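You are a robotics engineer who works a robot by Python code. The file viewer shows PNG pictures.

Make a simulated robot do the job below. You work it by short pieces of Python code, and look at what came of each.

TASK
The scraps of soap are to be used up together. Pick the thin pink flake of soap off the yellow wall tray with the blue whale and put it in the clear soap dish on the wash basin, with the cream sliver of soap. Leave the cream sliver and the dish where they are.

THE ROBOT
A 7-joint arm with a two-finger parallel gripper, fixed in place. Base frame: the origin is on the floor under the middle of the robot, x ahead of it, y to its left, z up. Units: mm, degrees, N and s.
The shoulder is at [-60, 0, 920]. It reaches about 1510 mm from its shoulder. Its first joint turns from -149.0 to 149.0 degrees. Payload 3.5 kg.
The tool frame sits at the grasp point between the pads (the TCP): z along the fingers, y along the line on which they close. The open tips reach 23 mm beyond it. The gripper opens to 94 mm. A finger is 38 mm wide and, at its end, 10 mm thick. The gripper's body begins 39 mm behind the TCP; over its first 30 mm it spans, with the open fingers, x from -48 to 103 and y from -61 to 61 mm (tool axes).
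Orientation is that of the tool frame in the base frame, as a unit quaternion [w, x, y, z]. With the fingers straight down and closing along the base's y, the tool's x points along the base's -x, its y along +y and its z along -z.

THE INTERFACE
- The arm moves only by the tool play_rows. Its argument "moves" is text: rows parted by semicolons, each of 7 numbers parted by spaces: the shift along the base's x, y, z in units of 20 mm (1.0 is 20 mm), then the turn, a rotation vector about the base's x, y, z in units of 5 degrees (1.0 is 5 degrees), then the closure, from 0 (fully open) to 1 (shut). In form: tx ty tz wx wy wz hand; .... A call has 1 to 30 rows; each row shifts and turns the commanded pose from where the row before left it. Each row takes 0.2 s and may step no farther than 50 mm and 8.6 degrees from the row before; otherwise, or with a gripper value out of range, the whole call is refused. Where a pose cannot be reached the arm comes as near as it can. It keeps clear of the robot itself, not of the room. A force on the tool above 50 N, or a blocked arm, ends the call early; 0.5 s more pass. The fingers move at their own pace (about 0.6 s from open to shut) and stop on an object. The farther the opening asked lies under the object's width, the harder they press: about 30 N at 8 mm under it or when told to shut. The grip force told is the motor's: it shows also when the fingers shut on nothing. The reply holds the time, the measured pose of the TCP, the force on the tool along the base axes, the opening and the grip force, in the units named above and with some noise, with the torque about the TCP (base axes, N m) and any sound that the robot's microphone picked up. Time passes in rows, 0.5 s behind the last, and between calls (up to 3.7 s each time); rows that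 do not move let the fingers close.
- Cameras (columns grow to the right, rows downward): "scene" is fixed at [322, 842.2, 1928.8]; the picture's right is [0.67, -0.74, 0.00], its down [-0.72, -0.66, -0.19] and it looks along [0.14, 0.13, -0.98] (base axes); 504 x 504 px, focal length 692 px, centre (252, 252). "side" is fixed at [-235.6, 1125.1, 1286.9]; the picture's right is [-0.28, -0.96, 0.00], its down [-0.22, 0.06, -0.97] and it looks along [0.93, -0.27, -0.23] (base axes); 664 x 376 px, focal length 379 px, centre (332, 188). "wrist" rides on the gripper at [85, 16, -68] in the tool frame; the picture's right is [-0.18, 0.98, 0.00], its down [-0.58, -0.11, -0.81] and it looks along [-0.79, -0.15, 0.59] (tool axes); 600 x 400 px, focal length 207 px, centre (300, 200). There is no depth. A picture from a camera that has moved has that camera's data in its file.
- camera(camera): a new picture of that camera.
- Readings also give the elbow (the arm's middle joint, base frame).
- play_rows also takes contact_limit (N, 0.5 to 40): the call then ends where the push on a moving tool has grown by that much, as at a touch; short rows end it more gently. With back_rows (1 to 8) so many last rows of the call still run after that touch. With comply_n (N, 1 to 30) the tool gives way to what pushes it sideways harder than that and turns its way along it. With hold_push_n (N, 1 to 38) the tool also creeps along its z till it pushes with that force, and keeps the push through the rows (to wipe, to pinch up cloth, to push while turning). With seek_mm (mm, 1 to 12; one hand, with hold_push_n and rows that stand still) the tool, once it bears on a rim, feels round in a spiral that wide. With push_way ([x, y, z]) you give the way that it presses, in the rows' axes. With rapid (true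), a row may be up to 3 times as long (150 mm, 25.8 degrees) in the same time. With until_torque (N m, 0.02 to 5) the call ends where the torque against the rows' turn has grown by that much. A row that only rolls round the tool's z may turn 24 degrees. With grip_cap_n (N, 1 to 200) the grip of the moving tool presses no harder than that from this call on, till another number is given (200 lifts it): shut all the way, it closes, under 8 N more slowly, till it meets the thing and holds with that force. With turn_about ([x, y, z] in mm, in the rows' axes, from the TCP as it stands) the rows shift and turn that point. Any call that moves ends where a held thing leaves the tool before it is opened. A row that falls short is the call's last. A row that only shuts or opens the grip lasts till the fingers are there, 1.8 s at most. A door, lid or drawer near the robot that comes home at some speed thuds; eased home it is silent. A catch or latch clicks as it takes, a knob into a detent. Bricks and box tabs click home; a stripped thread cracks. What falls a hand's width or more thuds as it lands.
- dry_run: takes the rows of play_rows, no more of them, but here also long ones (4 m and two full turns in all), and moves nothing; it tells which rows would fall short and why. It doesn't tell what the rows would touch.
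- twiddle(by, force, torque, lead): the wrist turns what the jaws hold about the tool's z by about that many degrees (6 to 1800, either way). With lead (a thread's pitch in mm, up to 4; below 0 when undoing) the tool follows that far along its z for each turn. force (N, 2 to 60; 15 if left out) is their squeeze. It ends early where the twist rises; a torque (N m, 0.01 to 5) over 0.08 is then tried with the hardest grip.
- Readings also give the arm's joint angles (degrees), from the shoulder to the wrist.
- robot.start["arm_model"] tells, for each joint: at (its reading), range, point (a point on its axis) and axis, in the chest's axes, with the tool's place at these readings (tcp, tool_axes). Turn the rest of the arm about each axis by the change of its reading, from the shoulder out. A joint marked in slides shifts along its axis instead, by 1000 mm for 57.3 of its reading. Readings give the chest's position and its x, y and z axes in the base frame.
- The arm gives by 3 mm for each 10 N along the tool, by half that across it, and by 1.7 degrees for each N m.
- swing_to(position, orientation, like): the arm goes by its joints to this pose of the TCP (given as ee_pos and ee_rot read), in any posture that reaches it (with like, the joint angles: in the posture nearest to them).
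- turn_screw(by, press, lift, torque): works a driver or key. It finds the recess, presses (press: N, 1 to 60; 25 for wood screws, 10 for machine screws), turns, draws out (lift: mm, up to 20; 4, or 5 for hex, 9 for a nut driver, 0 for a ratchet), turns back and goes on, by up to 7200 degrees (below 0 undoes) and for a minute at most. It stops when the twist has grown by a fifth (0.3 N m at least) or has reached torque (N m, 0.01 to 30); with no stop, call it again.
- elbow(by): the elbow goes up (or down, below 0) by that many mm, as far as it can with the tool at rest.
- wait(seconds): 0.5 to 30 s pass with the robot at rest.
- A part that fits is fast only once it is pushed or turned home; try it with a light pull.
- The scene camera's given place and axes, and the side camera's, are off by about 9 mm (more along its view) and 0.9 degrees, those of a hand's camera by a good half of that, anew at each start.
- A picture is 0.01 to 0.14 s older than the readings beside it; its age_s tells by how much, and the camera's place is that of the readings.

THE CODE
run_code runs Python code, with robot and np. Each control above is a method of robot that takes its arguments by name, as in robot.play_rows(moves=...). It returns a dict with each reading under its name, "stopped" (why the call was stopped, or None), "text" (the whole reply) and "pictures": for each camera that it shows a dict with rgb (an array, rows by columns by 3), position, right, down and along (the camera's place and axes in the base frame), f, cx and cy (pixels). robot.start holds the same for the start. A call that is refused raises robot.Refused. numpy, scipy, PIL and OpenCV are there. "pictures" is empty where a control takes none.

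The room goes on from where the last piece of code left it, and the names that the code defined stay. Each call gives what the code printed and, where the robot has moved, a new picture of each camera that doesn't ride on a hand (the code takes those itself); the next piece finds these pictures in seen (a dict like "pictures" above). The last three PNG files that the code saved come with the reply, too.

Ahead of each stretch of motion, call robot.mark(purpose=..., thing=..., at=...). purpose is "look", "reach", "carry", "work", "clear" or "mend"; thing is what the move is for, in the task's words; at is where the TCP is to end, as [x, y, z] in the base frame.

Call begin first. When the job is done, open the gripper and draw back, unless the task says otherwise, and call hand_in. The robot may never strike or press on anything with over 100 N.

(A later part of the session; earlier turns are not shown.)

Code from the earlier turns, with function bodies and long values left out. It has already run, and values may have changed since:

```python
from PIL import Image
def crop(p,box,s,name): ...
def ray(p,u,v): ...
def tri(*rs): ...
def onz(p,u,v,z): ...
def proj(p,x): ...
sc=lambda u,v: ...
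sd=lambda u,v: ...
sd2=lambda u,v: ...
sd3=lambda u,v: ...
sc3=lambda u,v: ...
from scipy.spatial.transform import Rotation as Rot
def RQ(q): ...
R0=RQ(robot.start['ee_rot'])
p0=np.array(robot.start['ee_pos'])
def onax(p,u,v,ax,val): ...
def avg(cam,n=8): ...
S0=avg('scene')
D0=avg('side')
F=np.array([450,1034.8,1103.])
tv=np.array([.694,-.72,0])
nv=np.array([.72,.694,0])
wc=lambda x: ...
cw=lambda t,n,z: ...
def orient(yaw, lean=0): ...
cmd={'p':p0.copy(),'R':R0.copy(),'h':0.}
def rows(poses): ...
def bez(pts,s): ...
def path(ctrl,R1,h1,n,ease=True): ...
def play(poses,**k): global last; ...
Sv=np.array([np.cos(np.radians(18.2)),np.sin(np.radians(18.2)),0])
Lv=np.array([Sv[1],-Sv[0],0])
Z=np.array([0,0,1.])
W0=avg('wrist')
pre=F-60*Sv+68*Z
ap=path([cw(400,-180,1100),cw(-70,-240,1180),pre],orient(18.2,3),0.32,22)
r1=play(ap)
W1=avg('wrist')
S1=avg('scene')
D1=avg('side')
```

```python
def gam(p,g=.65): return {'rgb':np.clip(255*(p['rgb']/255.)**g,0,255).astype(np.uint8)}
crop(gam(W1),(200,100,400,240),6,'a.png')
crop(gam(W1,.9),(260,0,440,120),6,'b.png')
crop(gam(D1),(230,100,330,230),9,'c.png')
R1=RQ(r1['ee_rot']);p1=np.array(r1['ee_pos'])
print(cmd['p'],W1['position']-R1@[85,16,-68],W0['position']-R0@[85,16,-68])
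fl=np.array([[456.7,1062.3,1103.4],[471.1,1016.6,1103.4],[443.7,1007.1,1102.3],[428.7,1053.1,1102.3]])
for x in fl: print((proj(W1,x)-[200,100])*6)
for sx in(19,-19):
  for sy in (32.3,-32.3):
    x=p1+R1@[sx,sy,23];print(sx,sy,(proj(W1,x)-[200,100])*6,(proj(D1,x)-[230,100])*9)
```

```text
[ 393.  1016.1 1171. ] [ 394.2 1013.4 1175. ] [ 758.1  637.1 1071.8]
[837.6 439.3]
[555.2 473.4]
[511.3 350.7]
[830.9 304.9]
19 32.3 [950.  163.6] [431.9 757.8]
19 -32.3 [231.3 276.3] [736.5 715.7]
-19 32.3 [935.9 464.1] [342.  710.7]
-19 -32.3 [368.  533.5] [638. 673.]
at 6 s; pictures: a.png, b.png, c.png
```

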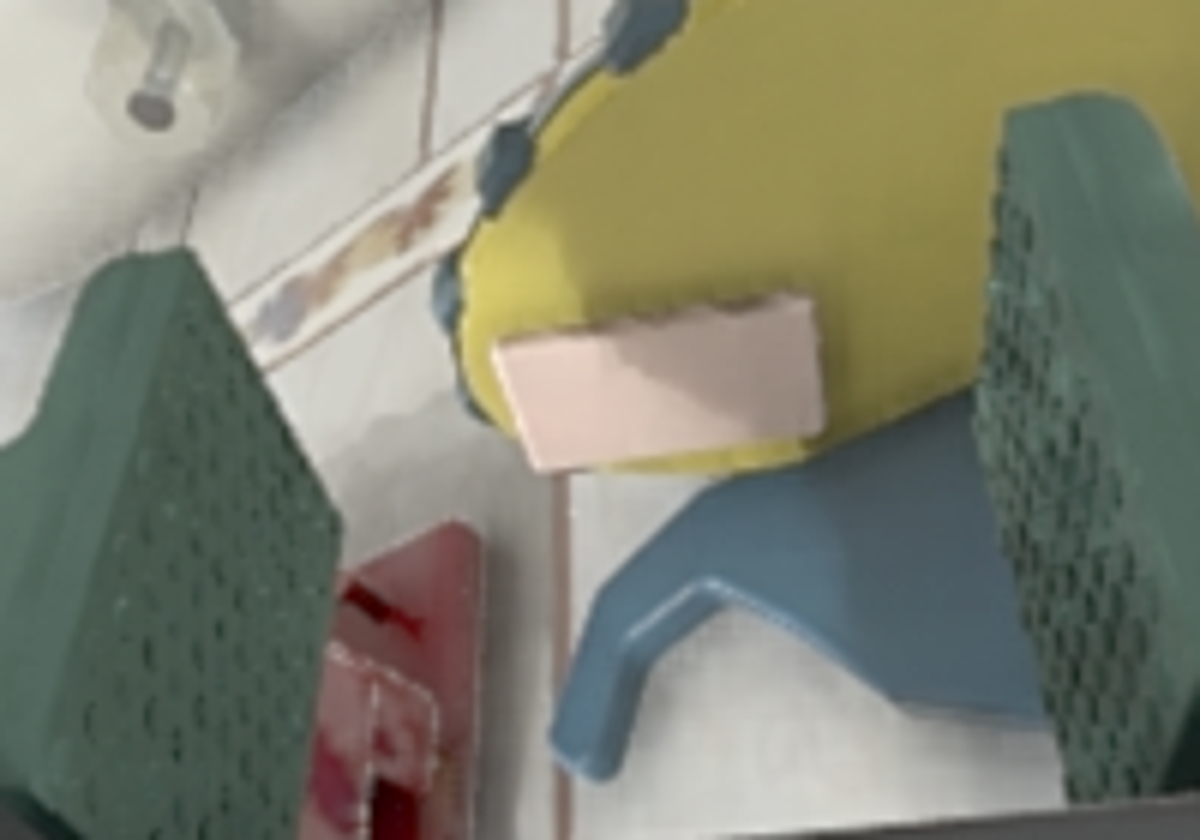

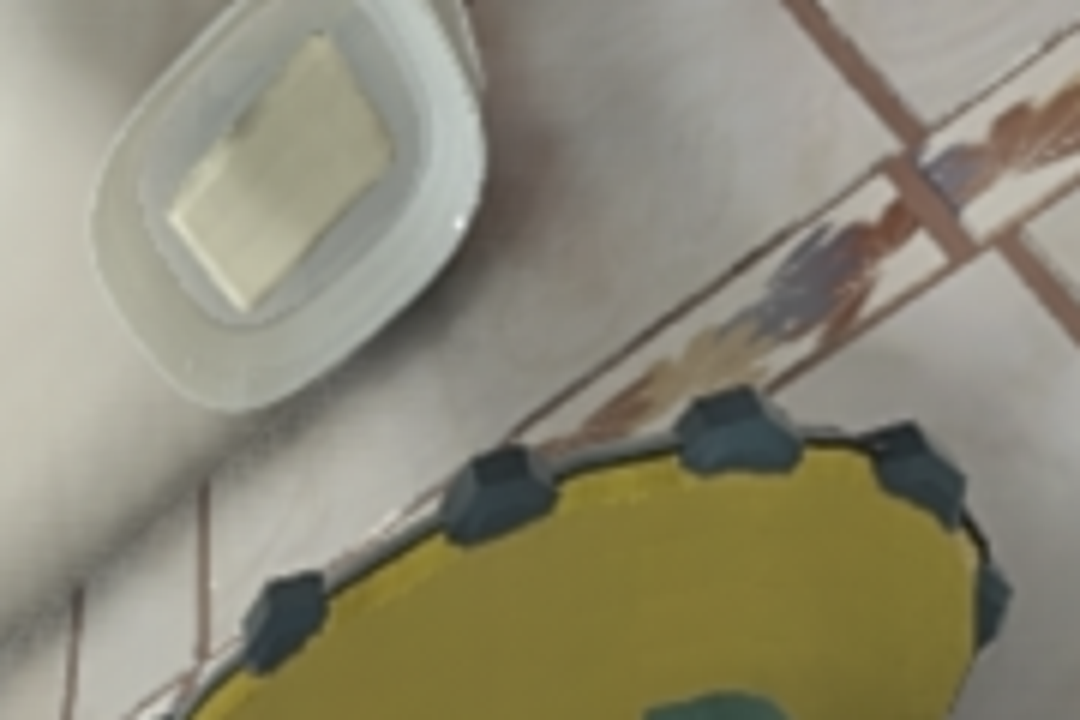

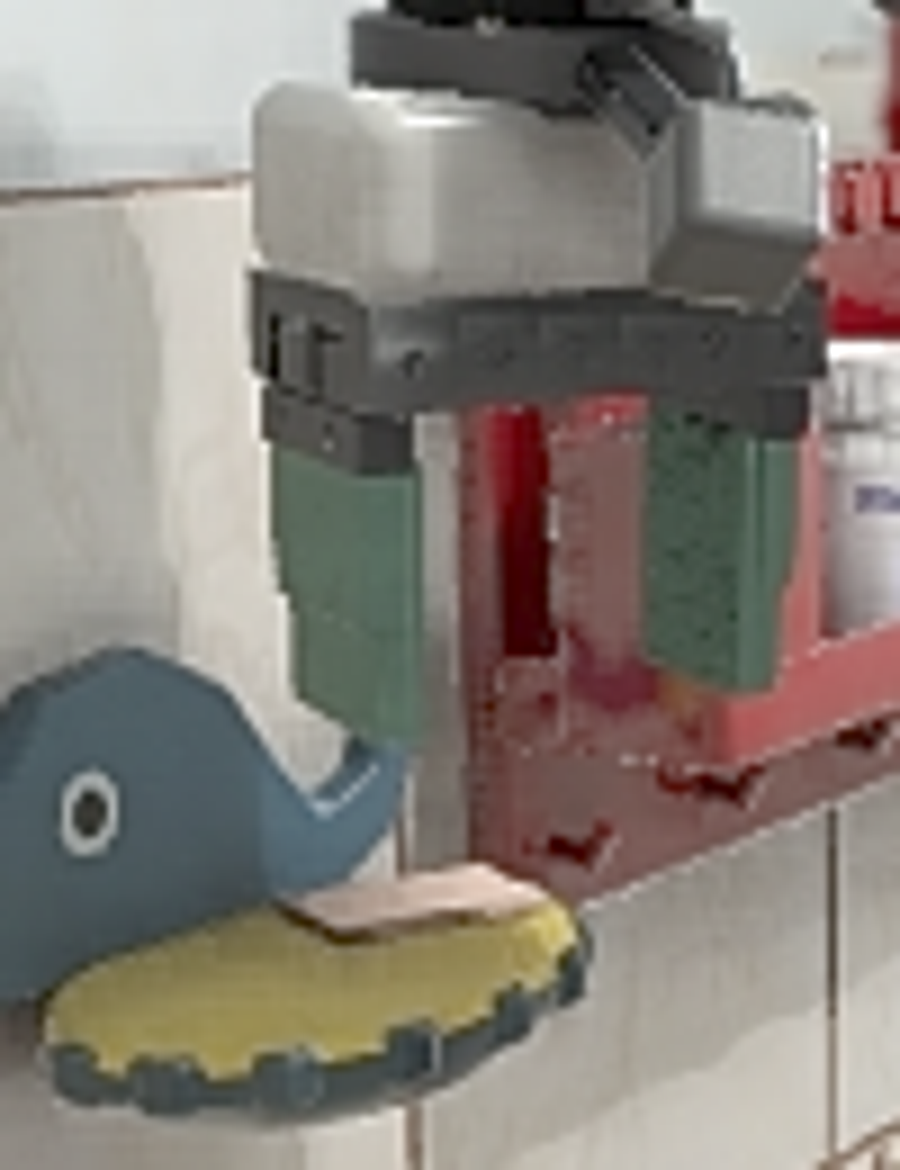

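```python
from scipy.optimize import least_squares
def toolcam(W,p,R): return {'position':R.T@(W['position']-p),'right':R.T@W['right'],'down':R.T@W['down'],'along':R.T@W['along'],'f':W['f'],'cx':300,'cy':200}
def M(c): 
    u,_,v=np.linalg.svd(np.array([c['right'],c['down'],c['along']]).T);return u@v
WTn=toolcam(W0,p0,R0);WTn['position']=np.array([85,15.6,-68.4])
def pose_from(W):
    R=M(W)@M(WTn).T;return W['position']-R@WTn['position'],R
poses={0:pose_from(W0),1:pose_from(W1)}
print(poses[0][0],poses[1][0],Rot.from_matrix(poses[1][1]@cmd['R'].T).as_rotvec(degrees=True))
wa=lambda u,v:(200+u/6,100+v/6);wb=lambda u,v:(260+u/6,v/6);dc=lambda u,v:(230+u/9,100+v/9)
s4=lambda u,v:(30+u/4,100+v/4);d5=lambda u,v:(170+u/5,100+v/5);w2=lambda u,v:(u/2,v/2)
obs={
'A':[('S',sc(502,268)),('D',sd(405,317)),(1,wa(826,432))],
'B':[('S',sc(712,362)),('D',sd(590,288)),(1,wa(535,472))],
'C':[('S',sc(655,489)),('D',sd(650,318)),(1,wa(493,347))],
'D':[('S',sc(440,393)),('D',sd(462,350)),(1,wa(813,297))],
'a':[('S',sc(490,650)),('D',sd2(328,552)),(1,wb(394,158))],
'b':[('S',sc(683,625)),('D',sd2(490,383)),(1,wb(246,311))],
'c':[('S',sc(697,738)),('D',sd2(645,432)),(1,wb(167,211))],
'd':[('S',sc(505,765)),('D',sd2(490,607)),(1,wb(322,30))],
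'eye':[('S',sc(257,196)),('D',sd(240,243))],
'tap':[('S',sc3(474,721)),('D',(328,271)),(1,wa(150,110))],
'j1':[('S',s4(884,72)),('D',d5(510,96))],
'j2':[('S',s4(104,100)),('D',d5(116,123))],
'j3':[('S',s4(887,393)),('D',d5(534,784))],
'j4':[('S',s4(334,413)),('D',d5(191,990)),(1,wb(1003,235))],
'cup':[('S',sc3(165,513)),('D',sd3(300,357))],
'jar':[('S',sc3(690,362)),('D',sd3(396,294))],
'spray':[('S',sc3(292,320)),('D',sd3(280,152))],
}
# finger corners: (cam, pose, sx, sy, opening, px)
fo=[('W',0,1,-1,93.8,(100+635/6,130+95/6)),('W',0,-1,-1,93.8,(100+818/6,130+355/6)),('W',0,1,1,93.8,(370+152/5,95+88/5)),('W',0,-1,1,93.8,(370+95/5,95+375/5)),
('W',1,1,-1,64.6,wa(188,249)),('W',1,-1,-1,64.6,wa(343,520)),('W',1,1,1,64.6,wa(1005,110)),('W',1,-1,1,64.6,wa(974,415)),
('D',1,1,1,64.6,dc(420,742)),('D',1,1,-1,64.6,dc(738,695)),('D',1,-1,-1,64.6,dc(648,657)),
('D',0,1,1,93.8,(365+190/11,95+953/11)),('D',0,-1,-1,93.8,(365+465/11,95+918/11))]
def adj(c,d):
    Q=Rot.from_rotvec(d[3:6],degrees=True).as_matrix()
    o=dict(c);o['position']=c['position']+d[:3]
    for k in('right','down','along'):o[k]=Q@c[k]
    return o
def bundle():
    names=list(obs)
    x0=np.r_[np.zeros(18),18.5,0,23,np.concatenate([tri(ray(S0,*obs[n][0][1]),ray(D0,*obs[n][1][1]))[0] for n in names])]
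    def res(x):
        S=adj(S0,x[:6]);D=adj(D0,x[6:12]);W=adj(WTn,x[12:18]);r=[]
        for c,d,s in((S0,x[:6],1),(D0,x[6:12],1),(WTn,x[12:18],.6)):
            r+=list((M(c).T@d[:3])/np.array([6,6,10])/s)+list(d[3:]/(.6*s))
        r+=[(x[18]-18.5)/.7,x[19]/.5,(x[20]-23)/.5]
        X=x[21:].reshape(-1,3)
        for n,q in zip(names,X):
            for c,uv in obs[n]:
                pr=proj(S,q) if c=='S' else proj(D,q) if c=='D' else proj(W,poses[c][1].T@(q-poses[c][0]))
                r+=list((pr-uv)/.6)
        for c,k,sx,sy,o,uv in fo:
            q=np.array([sx*x[18],sy*(o/2+x[19]),x[20]])
            r+=list(((proj(W,q) if c=='W' else proj(D if c=='D' else S,poses[k][0]+poses[k][1]@q))-uv)/.7)
        return np.array(r)
    s=least_squares(res,x0,loss='soft_l1');x=s.x
    sg=np.sqrt(np.diag(np.linalg.inv(s.jac.T@s.jac)))
    print(x[:6],x[6:12],x[12:18],x[18:21],np.sqrt(np.mean(s.fun**2)));print(s.fun[-2*len(fo):])
    X=dict(zip(names,x[21:].reshape(-1,3)))
    for n,e in zip(names,sg[21:].reshape(-1,3)):print(n,X[n],wc(X[n]),e)
    return adj(S0,x[:6]),adj(D0,x[6:12]),adj(WTn,x[12:18]),X
SC,DC,WC,X=bundle()
```

```text
[ 758.1  637.5 1071.4] [ 394.1 1014.1 1174.7] [ 0.2 -0.2 -0.2]
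[  4.6  -3.1 -13.2   0.   -0.3  -0. ] [-7.1  2.3 -0.4  0.   0.1 -0.1] [-8.1 -2.7  5.1 -0.3  0.1  0.2] [18.1  0.8 23. ] 0.7084073104432416
[-0.3 -0.4 -0.6  0.2  0.5  0.4 -0.5 -0.8  1.  -0.5 -0.  -0.2 -0.6  0.3
  0.9  5.2  1.7 -0.2  0.2  0.7 -0.4  0.4  0.5  1.3 -0.8 -0.5]
A [ 464.7 1060.1 1097.4] [  -8.    28.1 1097.4] [2.1 1.  1.8]
B [ 479.2 1013.5 1098.1] [  35.6    6.2 1098.1] [2.3 0.7 1.8]
C [ 452.  1004.4 1096.5] [  23.3  -19.7 1096.5] [2.  0.6 1.8]
D [ 437.1 1050.7 1096.1] [ -20.4    1.8 1096.1] [1.8 0.8 1.8]
a [ 432.4 1064.   814.1] [-33.3   7.6 814.1] [2.7 1.7 5.3]
b [ 472.9 1029.9  813.7] [ 19.4  13.1 813.7] [3.1 1.5 5.4]
c [ 452.3 1005.7  812.5] [ 22.5 -18.6 812.5] [2.9 1.6 5.3]
d [ 410.2 1040.1  813.6] [-31.4 -25.  813.6] [2.6 1.7 5.3]
eye [ 438.3 1098.3 1124.5] [ -53.9   35.6 1124.5] [1.9 1.4 1.7]
tap [579.9 893.5 874.6] [191.9  -4.6 874.6] [4.1 2.1 4.6]
j1 [ 531.7 1024.9 1244.8] [  63.8   51.9 1244.8] [2.7 1.1 1.8]
j2 [ 390.8 1166.5 1246.2] [-135.9   48.8 1246.2] [1.8 2.1 1.7]
j3 [ 532.2 1023.7  947.4] [ 65.   51.5 947.4] [3.2 1.4 3.6]
j4 [ 392.2 1165.3  946.9] [-134.1   49.   946.9] [1.9 2.1 3.5]
cup [ 493.4  957.2 1186.1] [  86.   -22.6 1186.1] [2.4 1.  1.6]
jar [ 593.9  894.6 1194.8] [ 200.8    6.3 1194.8] [3.6 1.5 1.9]
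spray [ 525.5  954.8 1251.7] [ 110.    -1.2 1251.7] [2.7 1.1 1.8]
at 6 s; pictures: none, as the robot has not moved
```

```python
from PIL import ImageDraw
def overlay(pic,cam,box,s,polys,name,g=.7):
    im=Image.fromarray(gam(pic,g)['rgb']).crop(box); im=im.resize((im.width*s,im.height*s),Image.BICUBIC);d=ImageDraw.Draw(im)
    for pts,c in polys:
        q=[tuple((proj(cam,x)-box[:2])*s) for x in pts];d.line(q+[q[0]],fill=c,width=1)
    im.save(name)
def rect(pose,x0,x1,y0,y1,z): return [pose[0]+pose[1]@np.array(v) for v in[(x0,y0,z),(x1,y0,z),(x1,y1,z),(x0,y1,z)]]
pl=[(rect(poses[1],-48,48,-61,61,-69),'red'),(rect(poses[1],-22,22,-54,54,-39),'cyan'),(rect(poses[1],-30,30,-50,50,-95),'lime')]
overlay(S1,SC,(70,130,260,330),5,pl,'a.png',.5)
overlay(D1,DC,(240,20,360,190),7,pl,'b.png')
crop(gam(S1,.5),(180,170,250,260),12,'c.png')
for uv in [(287,510),(960,452)]: print('rail',onax(WC,uv[0]/2,uv[1]/2,2,-39))
for uv in [(220,657),(1058,632)]: print('rail top',onax(WC,uv[0]/2,uv[1]/2,0,23))
for uv in [(175,798),(210,710),(260,665),(1000,642),(1080,690),(1150,798)]: print('box',onax(WC,uv[0]/2,uv[1]/2,0,23),onax(WC,uv[0]/2,uv[1]/2,0,35))
```

```text
rail [ 26.1 -45.5 -39. ]
rail [ 26.2  47.  -39. ]
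rail top [ 23.  -48.8 -57.9]
rail top [ 23.   48.4 -57.5]
box [ 23.  -46.1 -71.4] [ 35.  -33.  -69.6]
box [ 23.  -46.7 -63.5] [ 35.  -33.4 -63.5]
box [ 23.  -42.1 -58.9] [ 35.  -29.8 -59.9]
box [ 23.   43.  -58.2] [ 35.   36.3 -59.4]
box [ 23.   47.5 -62.2] [ 35.   39.8 -62.4]
box [ 23.   48.1 -69.4] [ 35.   40.3 -68. ]
at 6 s; pictures: a.png, b.png, c.png
```

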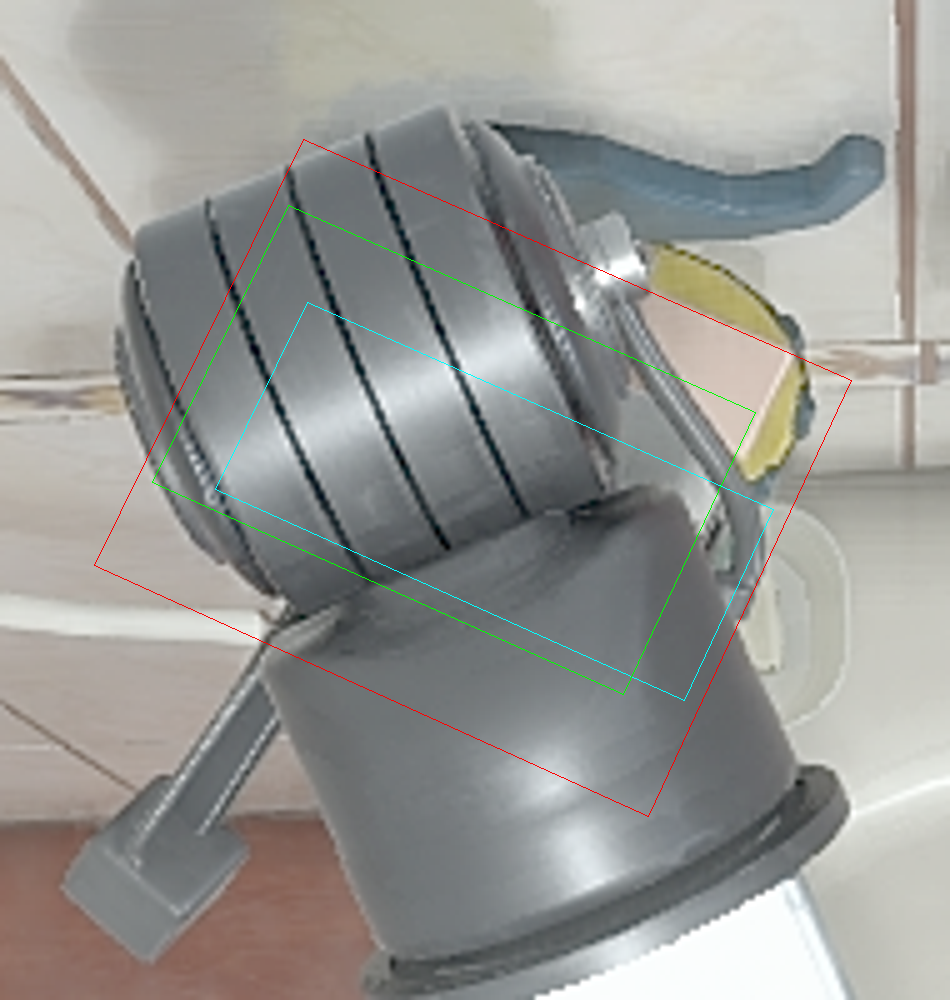

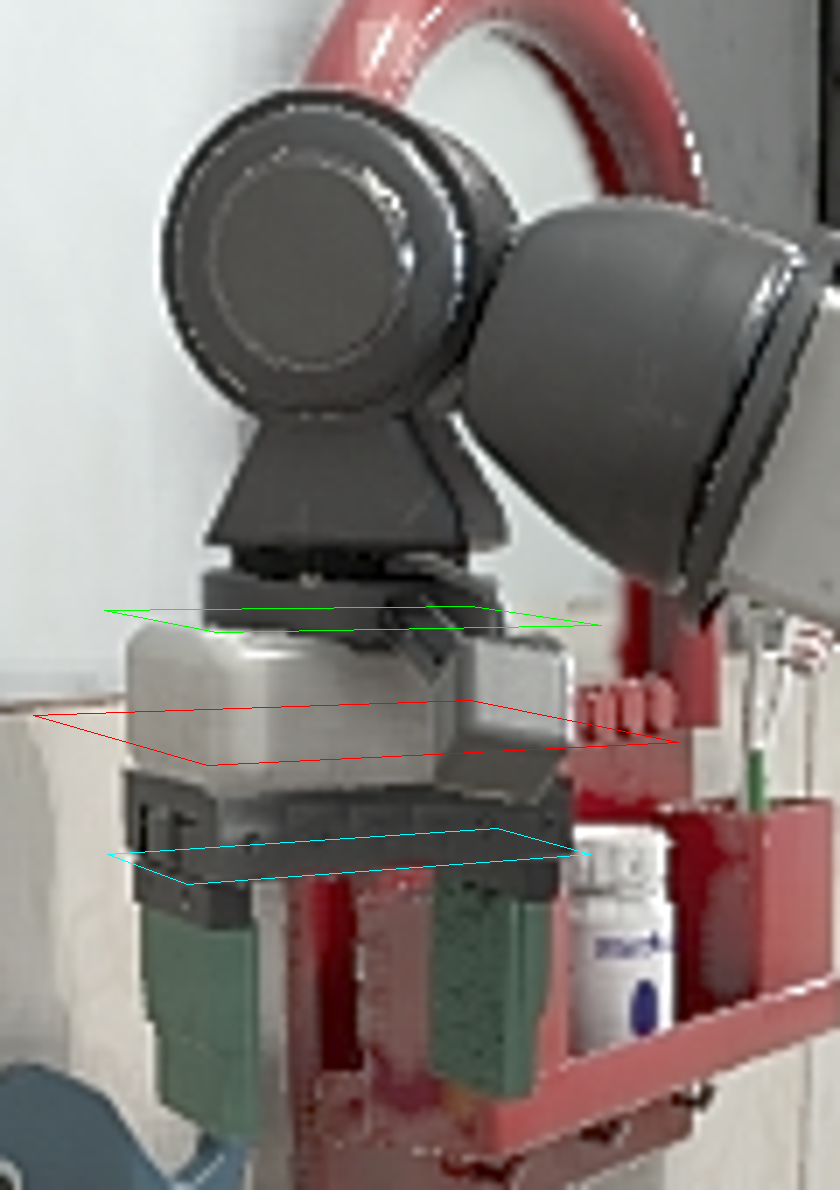

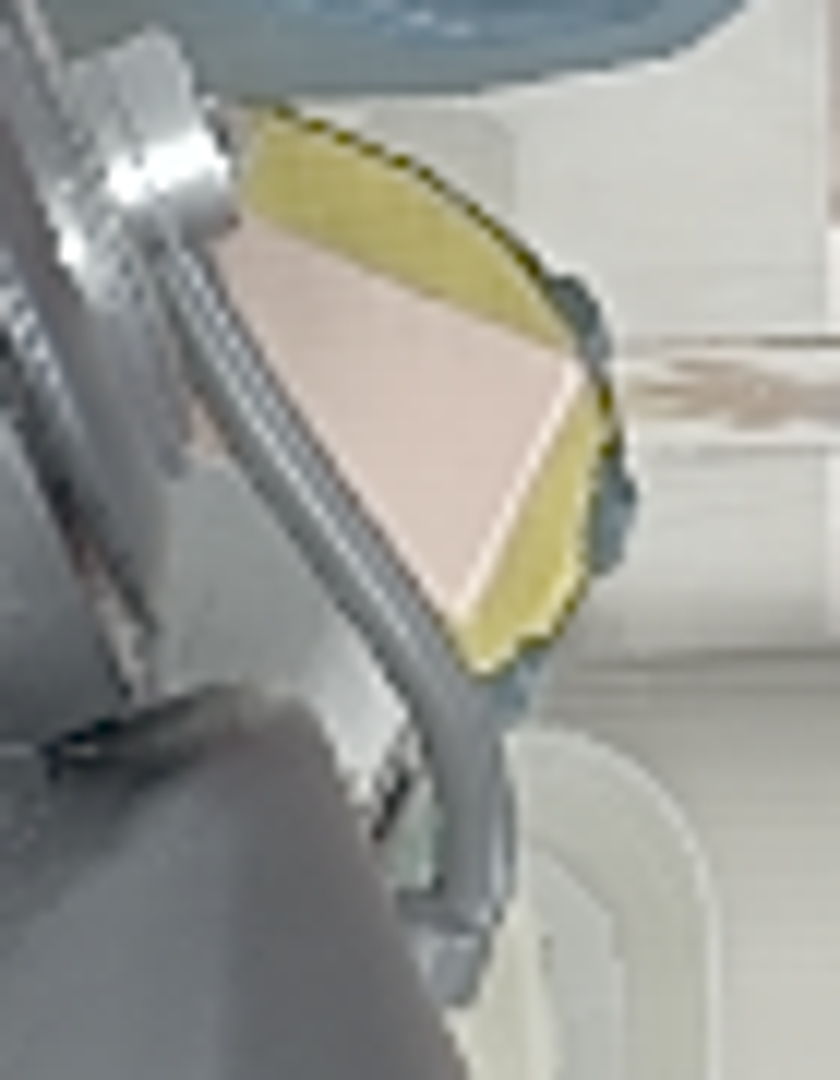

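```python
F2=np.mean([X[k] for k in 'ABCD'],0);print(F2,wc(F2))
print('whale base',wc(onz(SC,*sc(260,234),1094)),wc(onz(SC,*sc(540,228),1094)))
def onn(c,u,v,n):
    o,d=ray(c,u,v);return o+d*(n-(o-F)@nv)/(d@nv)
print('whale top',wc(onn(DC,*sd(297,105),38)),wc(onn(DC,*sd(360,135),38)))
g=F2-11*Sv
for q in [(-19,39,23),(-20,45,0),(-25,47.5,-39),(-48,15,-65)]:
    print(q,wc(g+20*Z+orient(18.5,1)@np.array(q)))
```

```text
[ 458.3 1032.2 1097. ] [   7.6    4.1 1097. ]
whale base [ -57.3   37.2 1094. ] [   0.4   37.  1094. ]
whale top [ -31.3   38.  1152.1] [ -10.4   38.  1141.3]
(-19, 39, 23) [ -24.    28.5 1094.4]
(-20, 45, 0) [ -29.2   31.6 1117.4]
(-25, 47.5, -39) [ -29.6   36.6 1156.4]
(-48, 15, -65) [   9.5   43.  1182.8]
at 6 s; pictures: none, as the robot has not moved
```

```python
cmd['p']=np.array([394.3,1014.3,1174.6])
hov=g+34*Z
ap=path([hov-8*Sv+22*Z,hov],orient(18.5,.8),0.37,9)
robot.mark(purpose='reach',thing='thin pink flake of soap',at=[float(v) for v in g+20*Z])
r2=play(ap,contact_limit=4)
W2=avg('wrist');S2=avg('scene');D2=avg('side')
poses[2]=pose_from(W2);print(hov,poses[2][0],Rot.from_matrix(poses[2][1]@cmd['R'].T).as_rotvec(degrees=True))
crop(gam(W2),(200,90,400,240),6,'a.png')
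crop(gam(D2),(210,110,320,230),9,'b.png')
crop(S2,(100,90,300,330),4,'c.png')
for k in 'ABCD':print((proj(WC,poses[2][1].T@(X[k]-poses[2][0]))-[200,90])*6)
```

```text
time_s: 8.9
ee_pos: [447.0, 1029.7, 1129.8]
ee_rot: [0.008, -0.161, 0.987, -0.001]
force: [0.3, 0.4, 0.2]
wrist_torque: [-0.03, -0.01, -0.02]
opening: 59.1
finger_force: 0.1
joint angles: [-63.8, 108.6, 19.1, 19.1, -0.7, -108.1, 45.0]
elbow: [402.2, 943.4, 1272.3]
joints allow a turn about the tool's z of: [120.0, -210.0]
chest position: [-62.2, 0.9, 918.4]
chest axes: [[1.0, 0.0, 0.0004], [0.0, 1.0, -0.0019], [-0.0004, 0.0019, 1.0]]
[ 447.8 1028.7 1131. ] [ 446.9 1028.8 1130.1] [-0.2 -0.1  0.1]
[872.5 493.4]
[443.4 547. ]
[360.5 345.1]
[865.7 268.8]
at 9 s; pictures: scene, side, a.png, b.png, c.png
```

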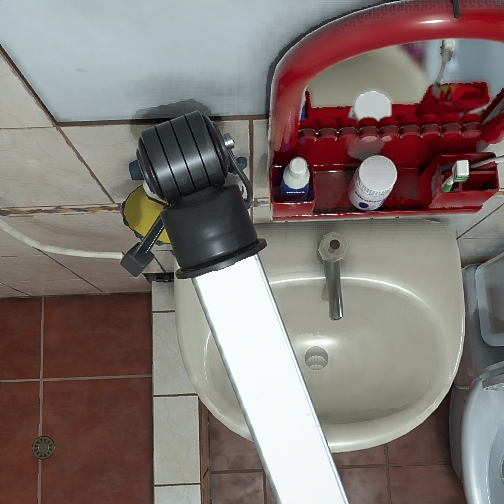

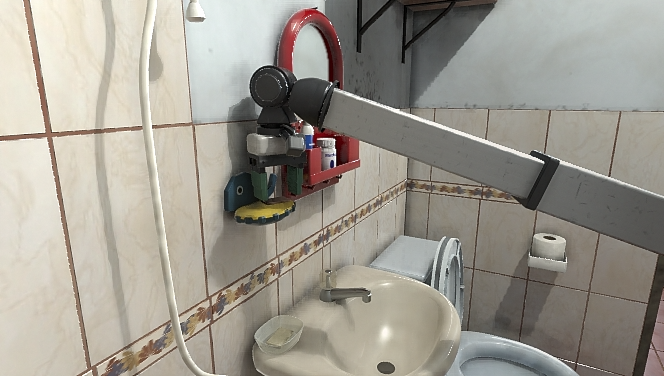

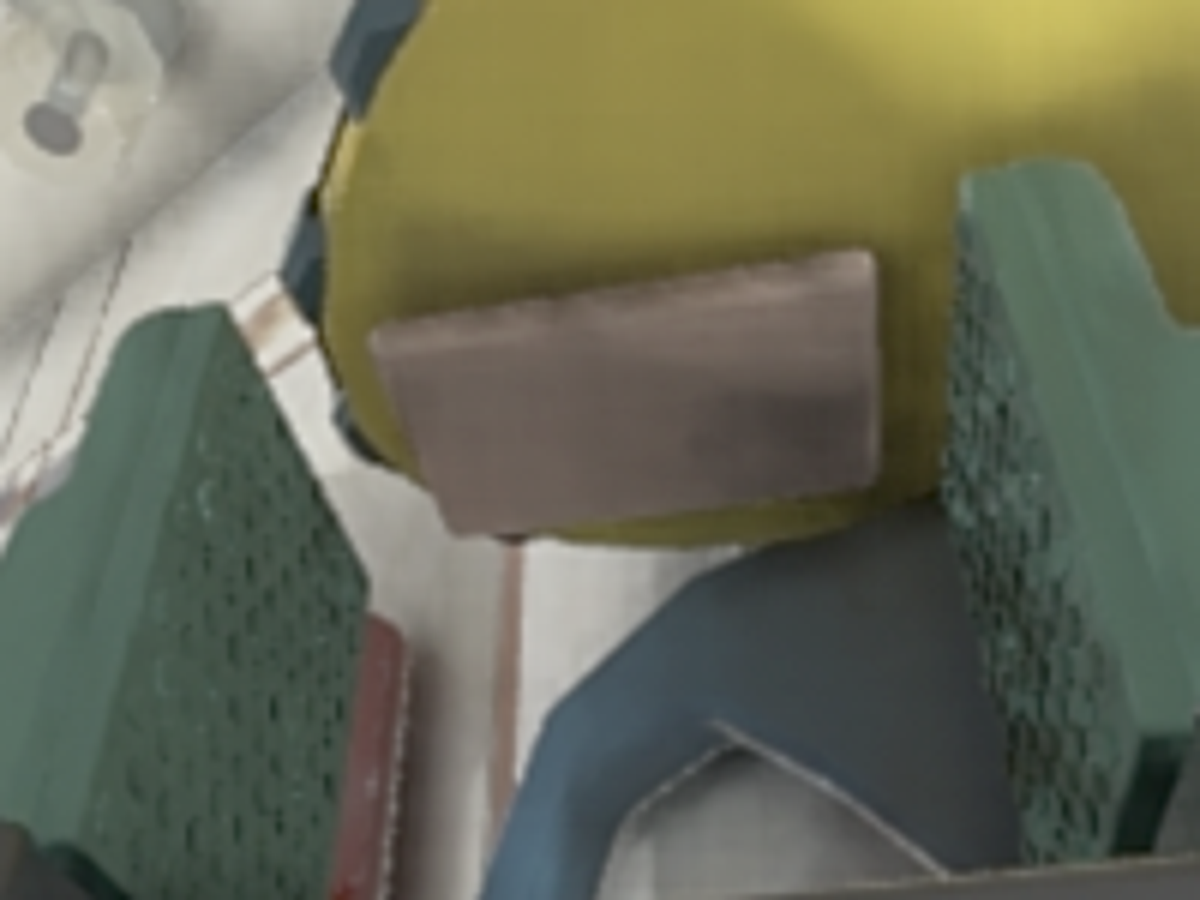

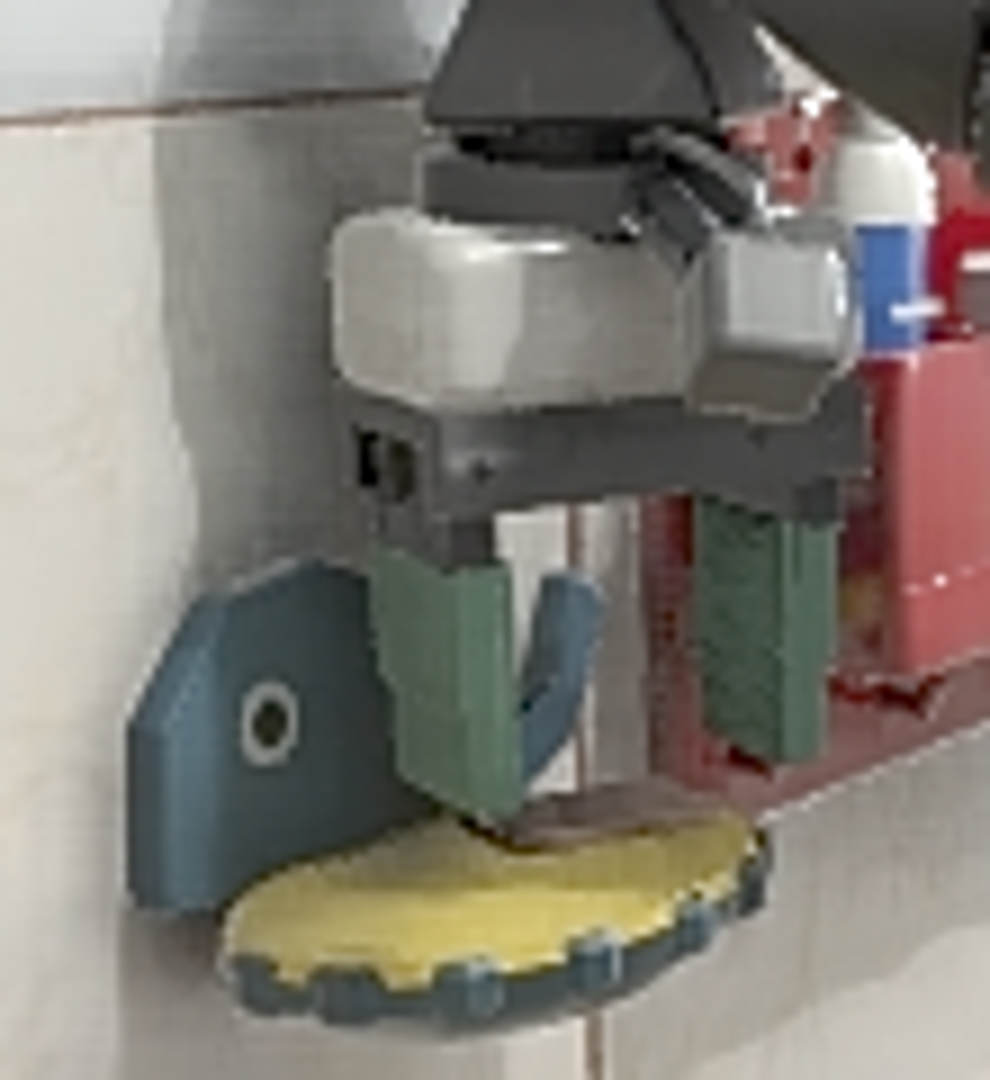

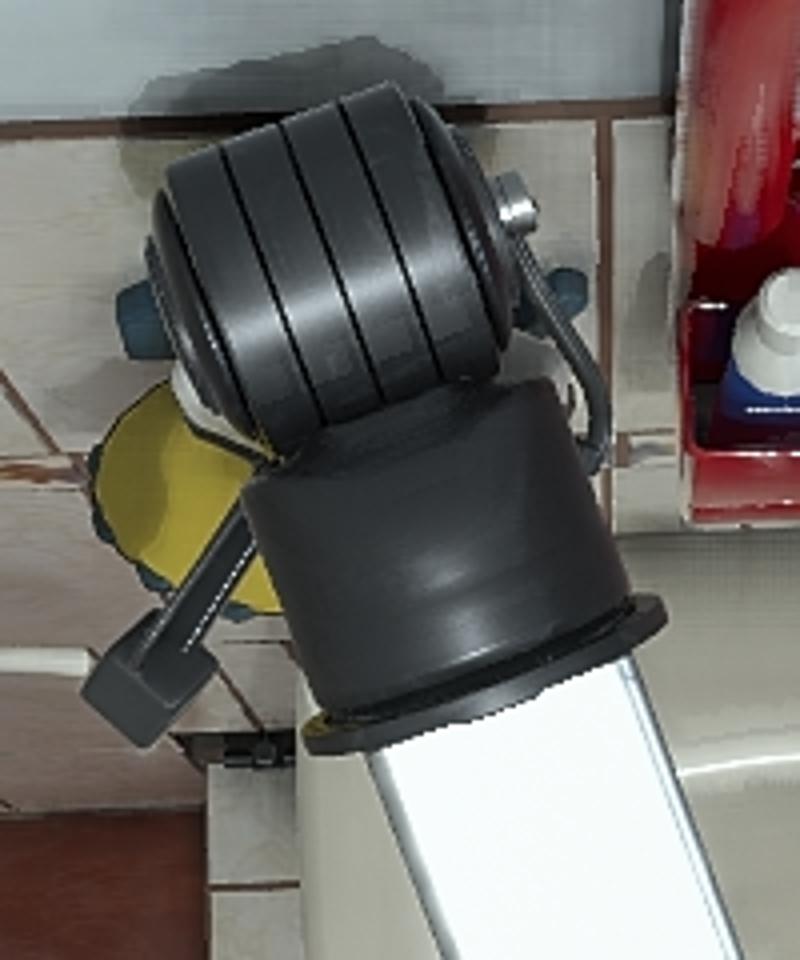

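```python
wq=lambda u,v:(200+u/6,90+v/6)
for k,uv in zip('ABCD',[(878,483),(452,535),(370,338),(876,256)]): obs[k].append((2,wq(*uv)))
obs['tap'].append((2,wq(53,128)))
fo[:]=[f for i,f in enumerate(fo) if i!=7]
fo+=[('W',2,1,-1,59.5,wq(222,303)),('W',2,-1,-1,59.5,wq(369,578)),('W',2,1,1,59.5,wq(960,177)),('D',2,1,-1,59.5,(210+780/9,110+762/9)),('D',2,1,1,59.5,(210+518/9,110+815/9))]
SC,DC,WC,X=bundle()
for k in 'ABCD':print(k,poses[2][1].T@(X[k]-poses[2][0]))
crop(gam(W2,.9),(260,0,440,120),6,'b.png')
```

```text
[  7.   -3.4 -14.4   0.1  -0.    0.1] [-8.6  1.4  0.6  0.1  0.1 -0. ] [-8.4 -3.3  4.5 -0.6  0.5  0.1] [18.1  0.8 23. ] 0.6179080288330581
[ 0.  -0.4 -0.6  0.7  0.3  0.5 -0.8 -0.4  1.4 -0.5  0.1  0.3 -0.5  0.3
  1.6 -0.4  0.   0.5 -0.5  0.2  0.6  0.8 -0.7 -0.9  0.1 -0.2 -0.7  0.1
  2.   0.   1.   1.   0.5 -0.2]
A [ 463.  1060.2 1097.4] [  -9.3   27.  1097.4] [1.3 0.7 1.5]
B [ 477.5 1014.2 1097.7] [  33.9    5.5 1097.7] [1.4 0.4 1.4]
C [ 450.6 1005.  1096.7] [  21.9  -20.2 1096.7] [1.2 0.4 1.4]
D [ 435.4 1050.9 1096.4] [ -21.7    0.6 1096.4] [1.  0.6 1.4]
a [ 429.3 1064.6  814.8] [-35.8   5.8 814.8] [1.9 1.4 4.1]
b [ 469.8 1030.6  814.3] [ 16.8  11.3 814.3] [2.1 1.3 4.2]
c [ 449.3 1006.4  813.1] [ 20.  -20.3 813.1] [2.  1.3 4.1]
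d [ 407.3 1040.6  814.4] [-33.8 -26.7 814.4] [2.  1.4 4.2]
eye [ 436.6 1098.5 1124.5] [ -55.2   34.6 1124.5] [1.3 1.1 1.5]
tap [577.4 894.9 874.3] [189.1  -5.3 874.3] [2.6 1.7 3.5]
j1 [ 530.3 1025.2 1244.7] [  62.6   51.2 1244.7] [1.9 1.  1.7]
j2 [ 389.6 1166.4 1246.3] [-136.7   47.9 1246.3] [1.6 1.7 1.6]
j3 [ 529.7 1024.4  947.6] [ 62.8  50.2 947.6] [2.1 1.2 2.9]
j4 [ 390.  1165.6  947.2] [-135.8   47.5  947.2] [1.4 1.6 2.8]
cup [ 492.   957.7 1186.1] [  84.7  -23.3 1186.1] [1.7 1.  1.6]
jar [ 592.3  895.3 1194.6] [ 199.2    5.7 1194.6] [2.6 1.4 1.9]
spray [ 524.3  955.2 1251.6] [ 108.8   -1.7 1251.6] [2.  1.1 1.8]
A [-24.7  24.7  33. ]
B [-23.8 -23.6  32.8]
C [  4.6 -23.7  33.3]
D [ 4.4 24.7 33.5]
at 9 s; pictures: b.png
```

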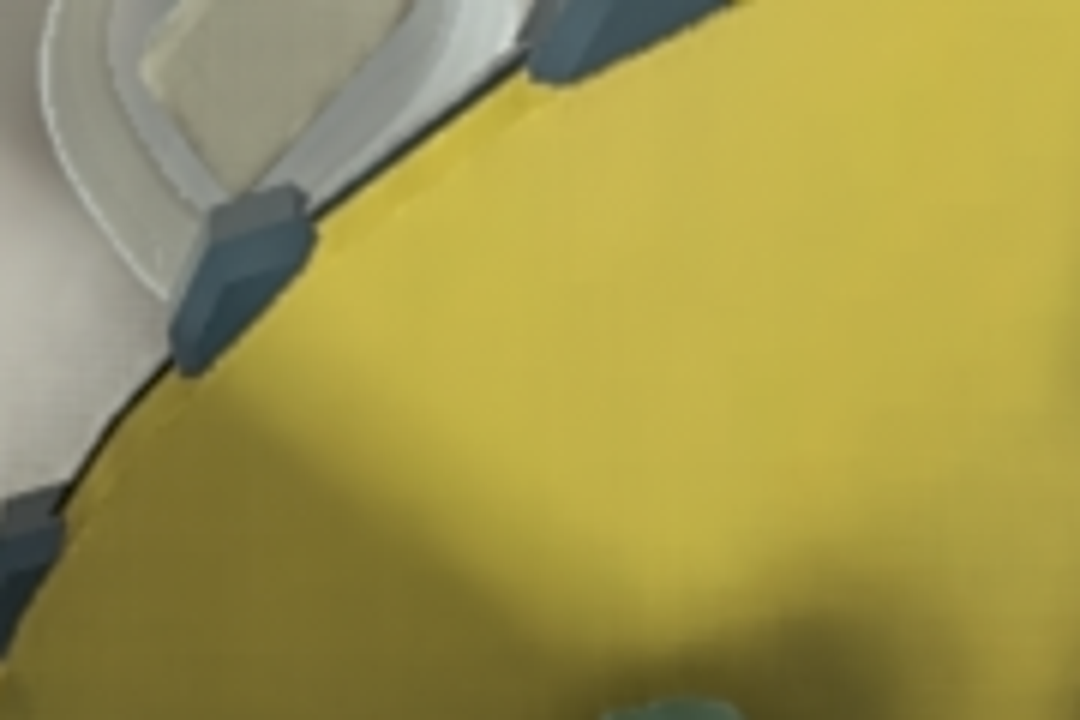

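```python
dz=np.cumsum([2.5,3,2.5,1.5,1]+[.6]*11)
b=cmd['p'].copy()
ap=[(b-d*Z-0.4*Lv*min(1,d/8),orient(18.5,.8-.5*min(1,d/8)),.37) for d in dz]
robot.mark(purpose='reach',thing='thin pink flake of soap',at=[447,1029,1117])
r3=play(ap,contact_limit=2)
W3=avg('wrist');D3=avg('side')
crop(gam(W3),(200,90,400,240),6,'a.png')
crop(gam(D3),(210,120,320,240),9,'b.png')
```

```text
time_s: 12.2
ee_pos: [447.5, 1029.6, 1115.5]
ee_rot: [0.002, -0.161, 0.987, -0.001]
force: [-0.7, -0.2, 0.2]
wrist_torque: [-0.01, 0.0, 0.0]
opening: 59.1
finger_force: 0.1
joint angles: [-63.7, 107.9, 19.0, 19.0, -0.2, -107.8, 45.1]
elbow: [406.0, 942.6, 1258.1]
joints allow a turn about the tool's z of: [120.0, -210.0]
chest position: [-62.2, 0.9, 918.4]
chest axes: [[1.0, 0.0, 0.0004], [0.0, 1.0, -0.0019], [-0.0004, 0.0019, 1.0]]
stopped in row 14: the force on the tool changed by as much as was asked; the commanded pose now lies on the row's line, as far along as the tool got
at 12 s; pictures: scene, side, a.png, b.png
```

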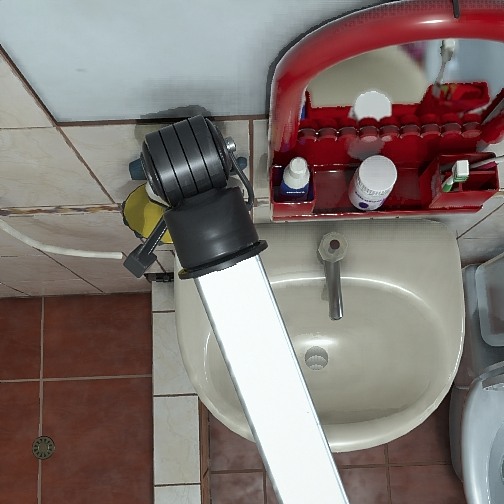

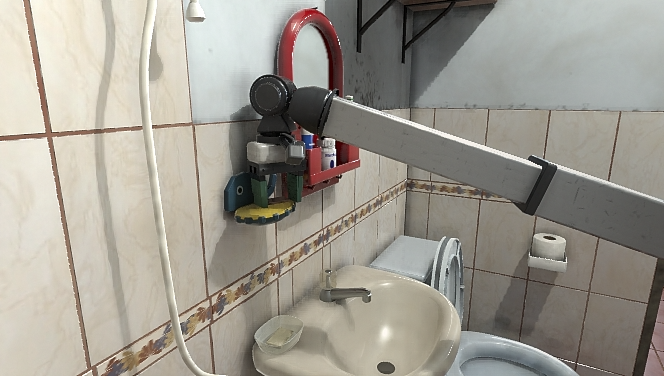

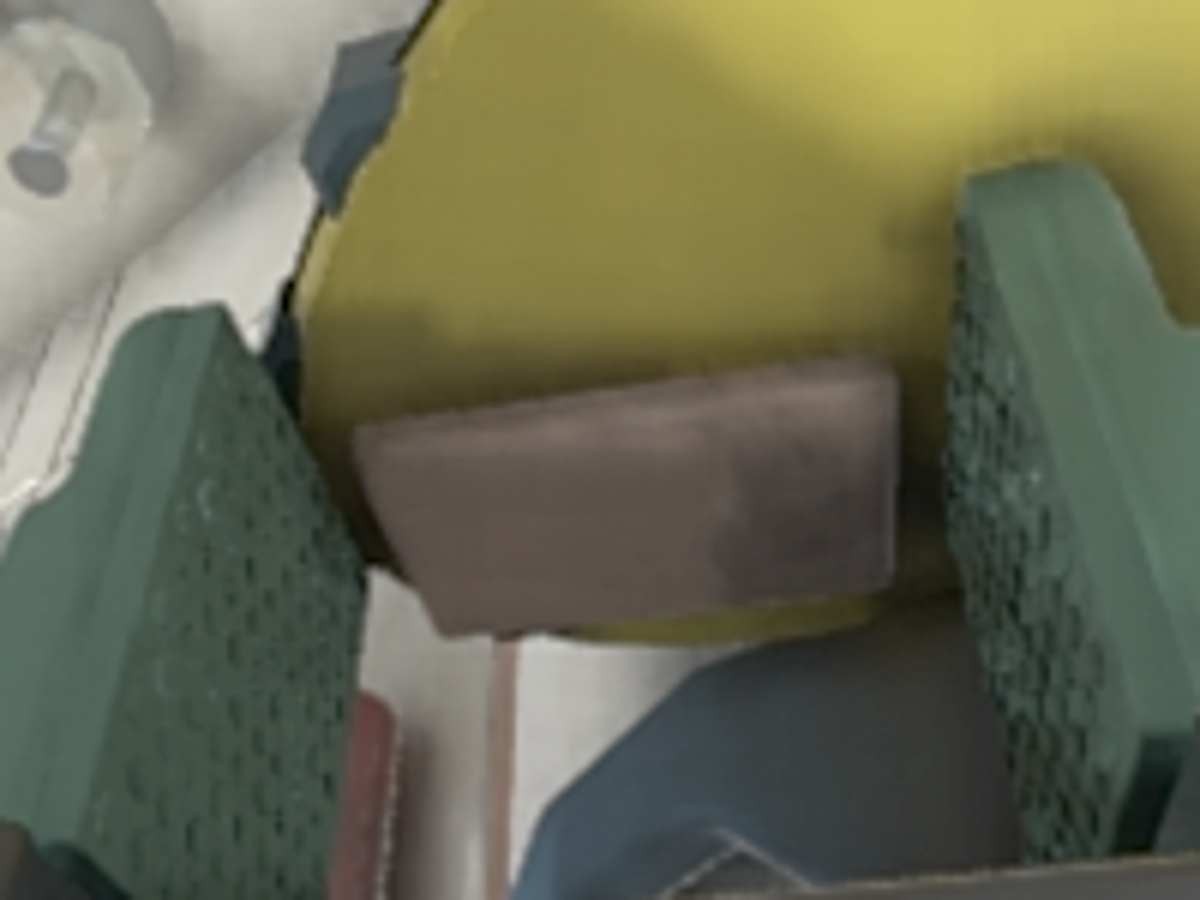

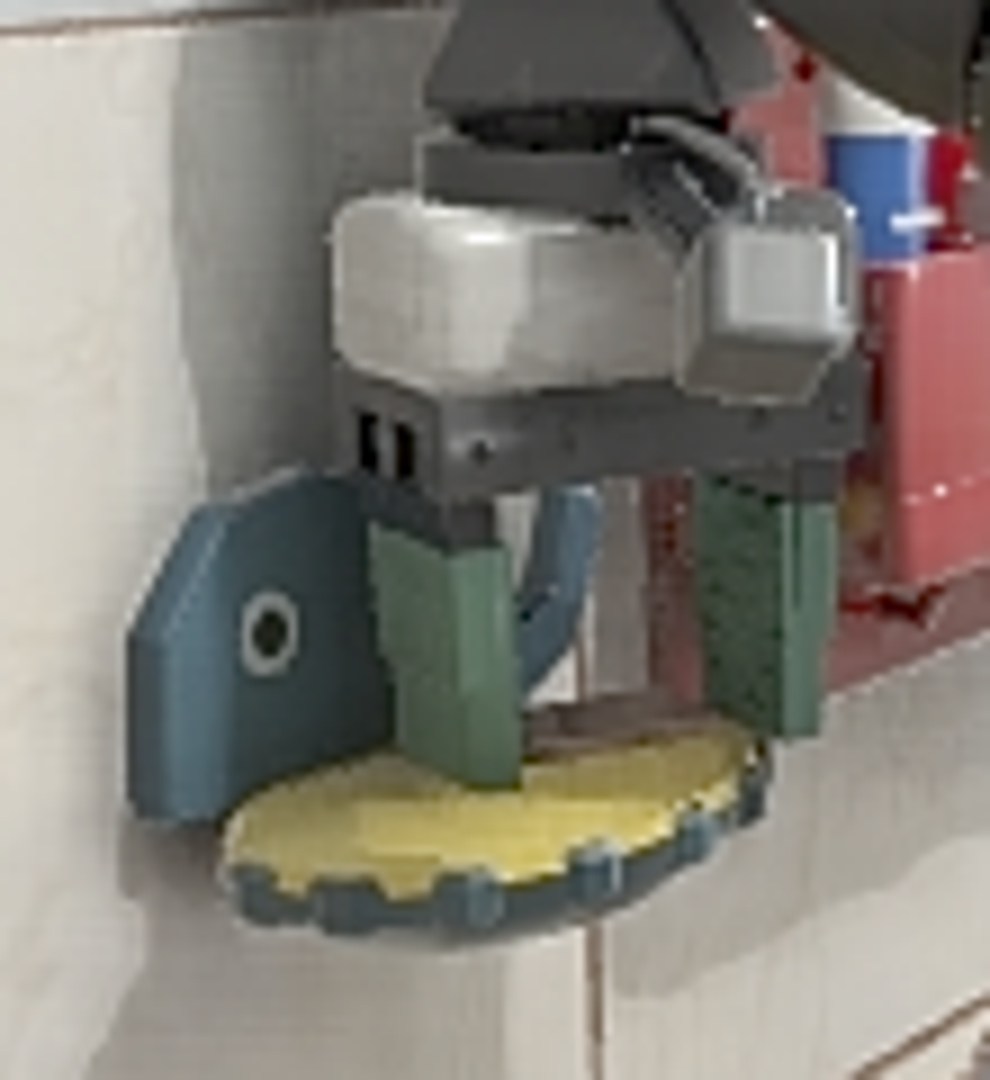

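```python
cmd['p']=np.array([447.3,1029.3,1115.6])
robot.mark(purpose='reach',thing='thin pink flake of soap',at=[447.3,1029.3,1115.6])
r4=play([(cmd['p'],cmd['R'],1.0)],grip_cap_n=7)
W4=avg('wrist');D4=avg('side')
crop(gam(W4),(200,90,400,240),6,'a.png')
# dish geometry
Cc=np.mean([X[k] for k in 'abcd'],0);ld=(X['b']-X['a']+X['c']-X['d'])/2;sdv=(X['a']-X['d']+X['b']-X['c'])/2
print(Cc,wc(Cc),np.linalg.norm(ld),np.linalg.norm(sdv),np.degrees(np.arctan2(ld[1],ld[0])),np.degrees(np.arctan2(sdv[1],sdv[0])))
rimS=[sc(*p) for p in[(395,700),(405,755),(440,800),(500,823),(590,828),(690,812),(745,780),(775,720),(778,660),(765,595),(730,557),(690,545)]]
rimD=[sd2(*p) for p in[(175,490),(215,415),(320,325),(440,258),(520,240),(600,248),(690,278),(745,320),(762,360),(730,420),(660,500),(590,558)]]
rimW=[wb(*p) for p in[(240,0),(150,95),(100,175),(90,240),(115,315),(175,385),(235,411),(310,385),(400,305),(465,225),(487,160),(470,80),(425,0)]]
floS=[sc(*p) for p in[(448,700),(465,765),(520,802),(600,803),(690,783),(730,730),(732,660),(705,610),(660,595)]]
floW=[wb(*p) for p in[(140,185),(165,260),(215,318),(260,325),(340,275),(405,195),(418,130),(395,60),(345,0),(265,10),(180,100)]]
def sup(q,n=360):
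    cx,cy,z,a,b,th,p=q;t=np.linspace(0,2*np.pi,n,endpoint=False);r=(np.abs(np.cos(t)/a)**p+np.abs(np.sin(t)/b)**p)**(-1/p)
    return np.c_[cx+r*np.cos(t+np.radians(th)),cy+r*np.sin(t+np.radians(th)),np.full(n,z)]
def wcam(k):
    p,R=poses[k];o=dict(WC);o['position']=p+R@WC['position']
    for a in('right','down','along'):o[a]=R@WC[a]
    return o
def fit(sets,q0):
    def res(q):
        r=[];th=np.radians(q[5])
        for c,pts in sets:
            for uv in pts:
                x=onz(c,*uv,q[2])[:2]-q[:2];u=x@[np.cos(th),np.sin(th)];v=x@[-np.sin(th),np.cos(th)]
                r.append(((abs(u/q[3])**q[6]+abs(v/q[4])**q[6])**(1/q[6])-1)*40)
        return r
    s=least_squares(res,q0);print(s.x,np.std(s.fun));return s.x
rim=fit([(SC,rimS),(DC,rimD),(wcam(1),rimW)],[439,1035,838,52,38,-40,3])
flo=fit([(SC,floS),(wcam(1),floW)],[439,1035,808,40,29,-40,3])
overlay(D0,DC,(240,295,320,365),12,[(sup(rim),'red'),(sup(flo),'blue'),([X[k] for k in 'abcd'],'green')],'b.png',1)
```

```text
time_s: 13.4
ee_pos: [446.2, 1030.3, 1115.9]
ee_rot: [0.002, -0.16, 0.987, -0.002]
force: [0.0, 0.2, -0.9]
mean force: [-0.16, -0.24, 0.24]
wrist_torque: [-0.01, 0.01, 0.0]
opening: 49.8
finger_force: 6.7
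joint angles: [-63.8, 107.9, 19.0, 19.0, -0.3, -107.9, 45.1]
elbow: [402.5, 942.2, 1259.2]
joints allow a turn about the tool's z of: [120.0, -210.0]
chest position: [-62.2, 0.9, 918.4]
chest axes: [[1.0, 0.0, 0.0004], [0.0, 1.0, -0.0019], [-0.0004, 0.0019, 1.0]]
[ 438.9 1035.5  814.2] [ -8.2  -7.5 814.2] 53.53861271641592 32.145817016519224 -39.61472385885876 48.54116132497309
[ 439.6 1036.7  828.5   51.7   39.8  -44.4    2.8] 0.598253711642572
[ 438.9 1035.9  808.3   38.3   29.5  -42.7    2.8] 0.6659199787194944
at 13 s; pictures: scene, side, a.png, b.png
```

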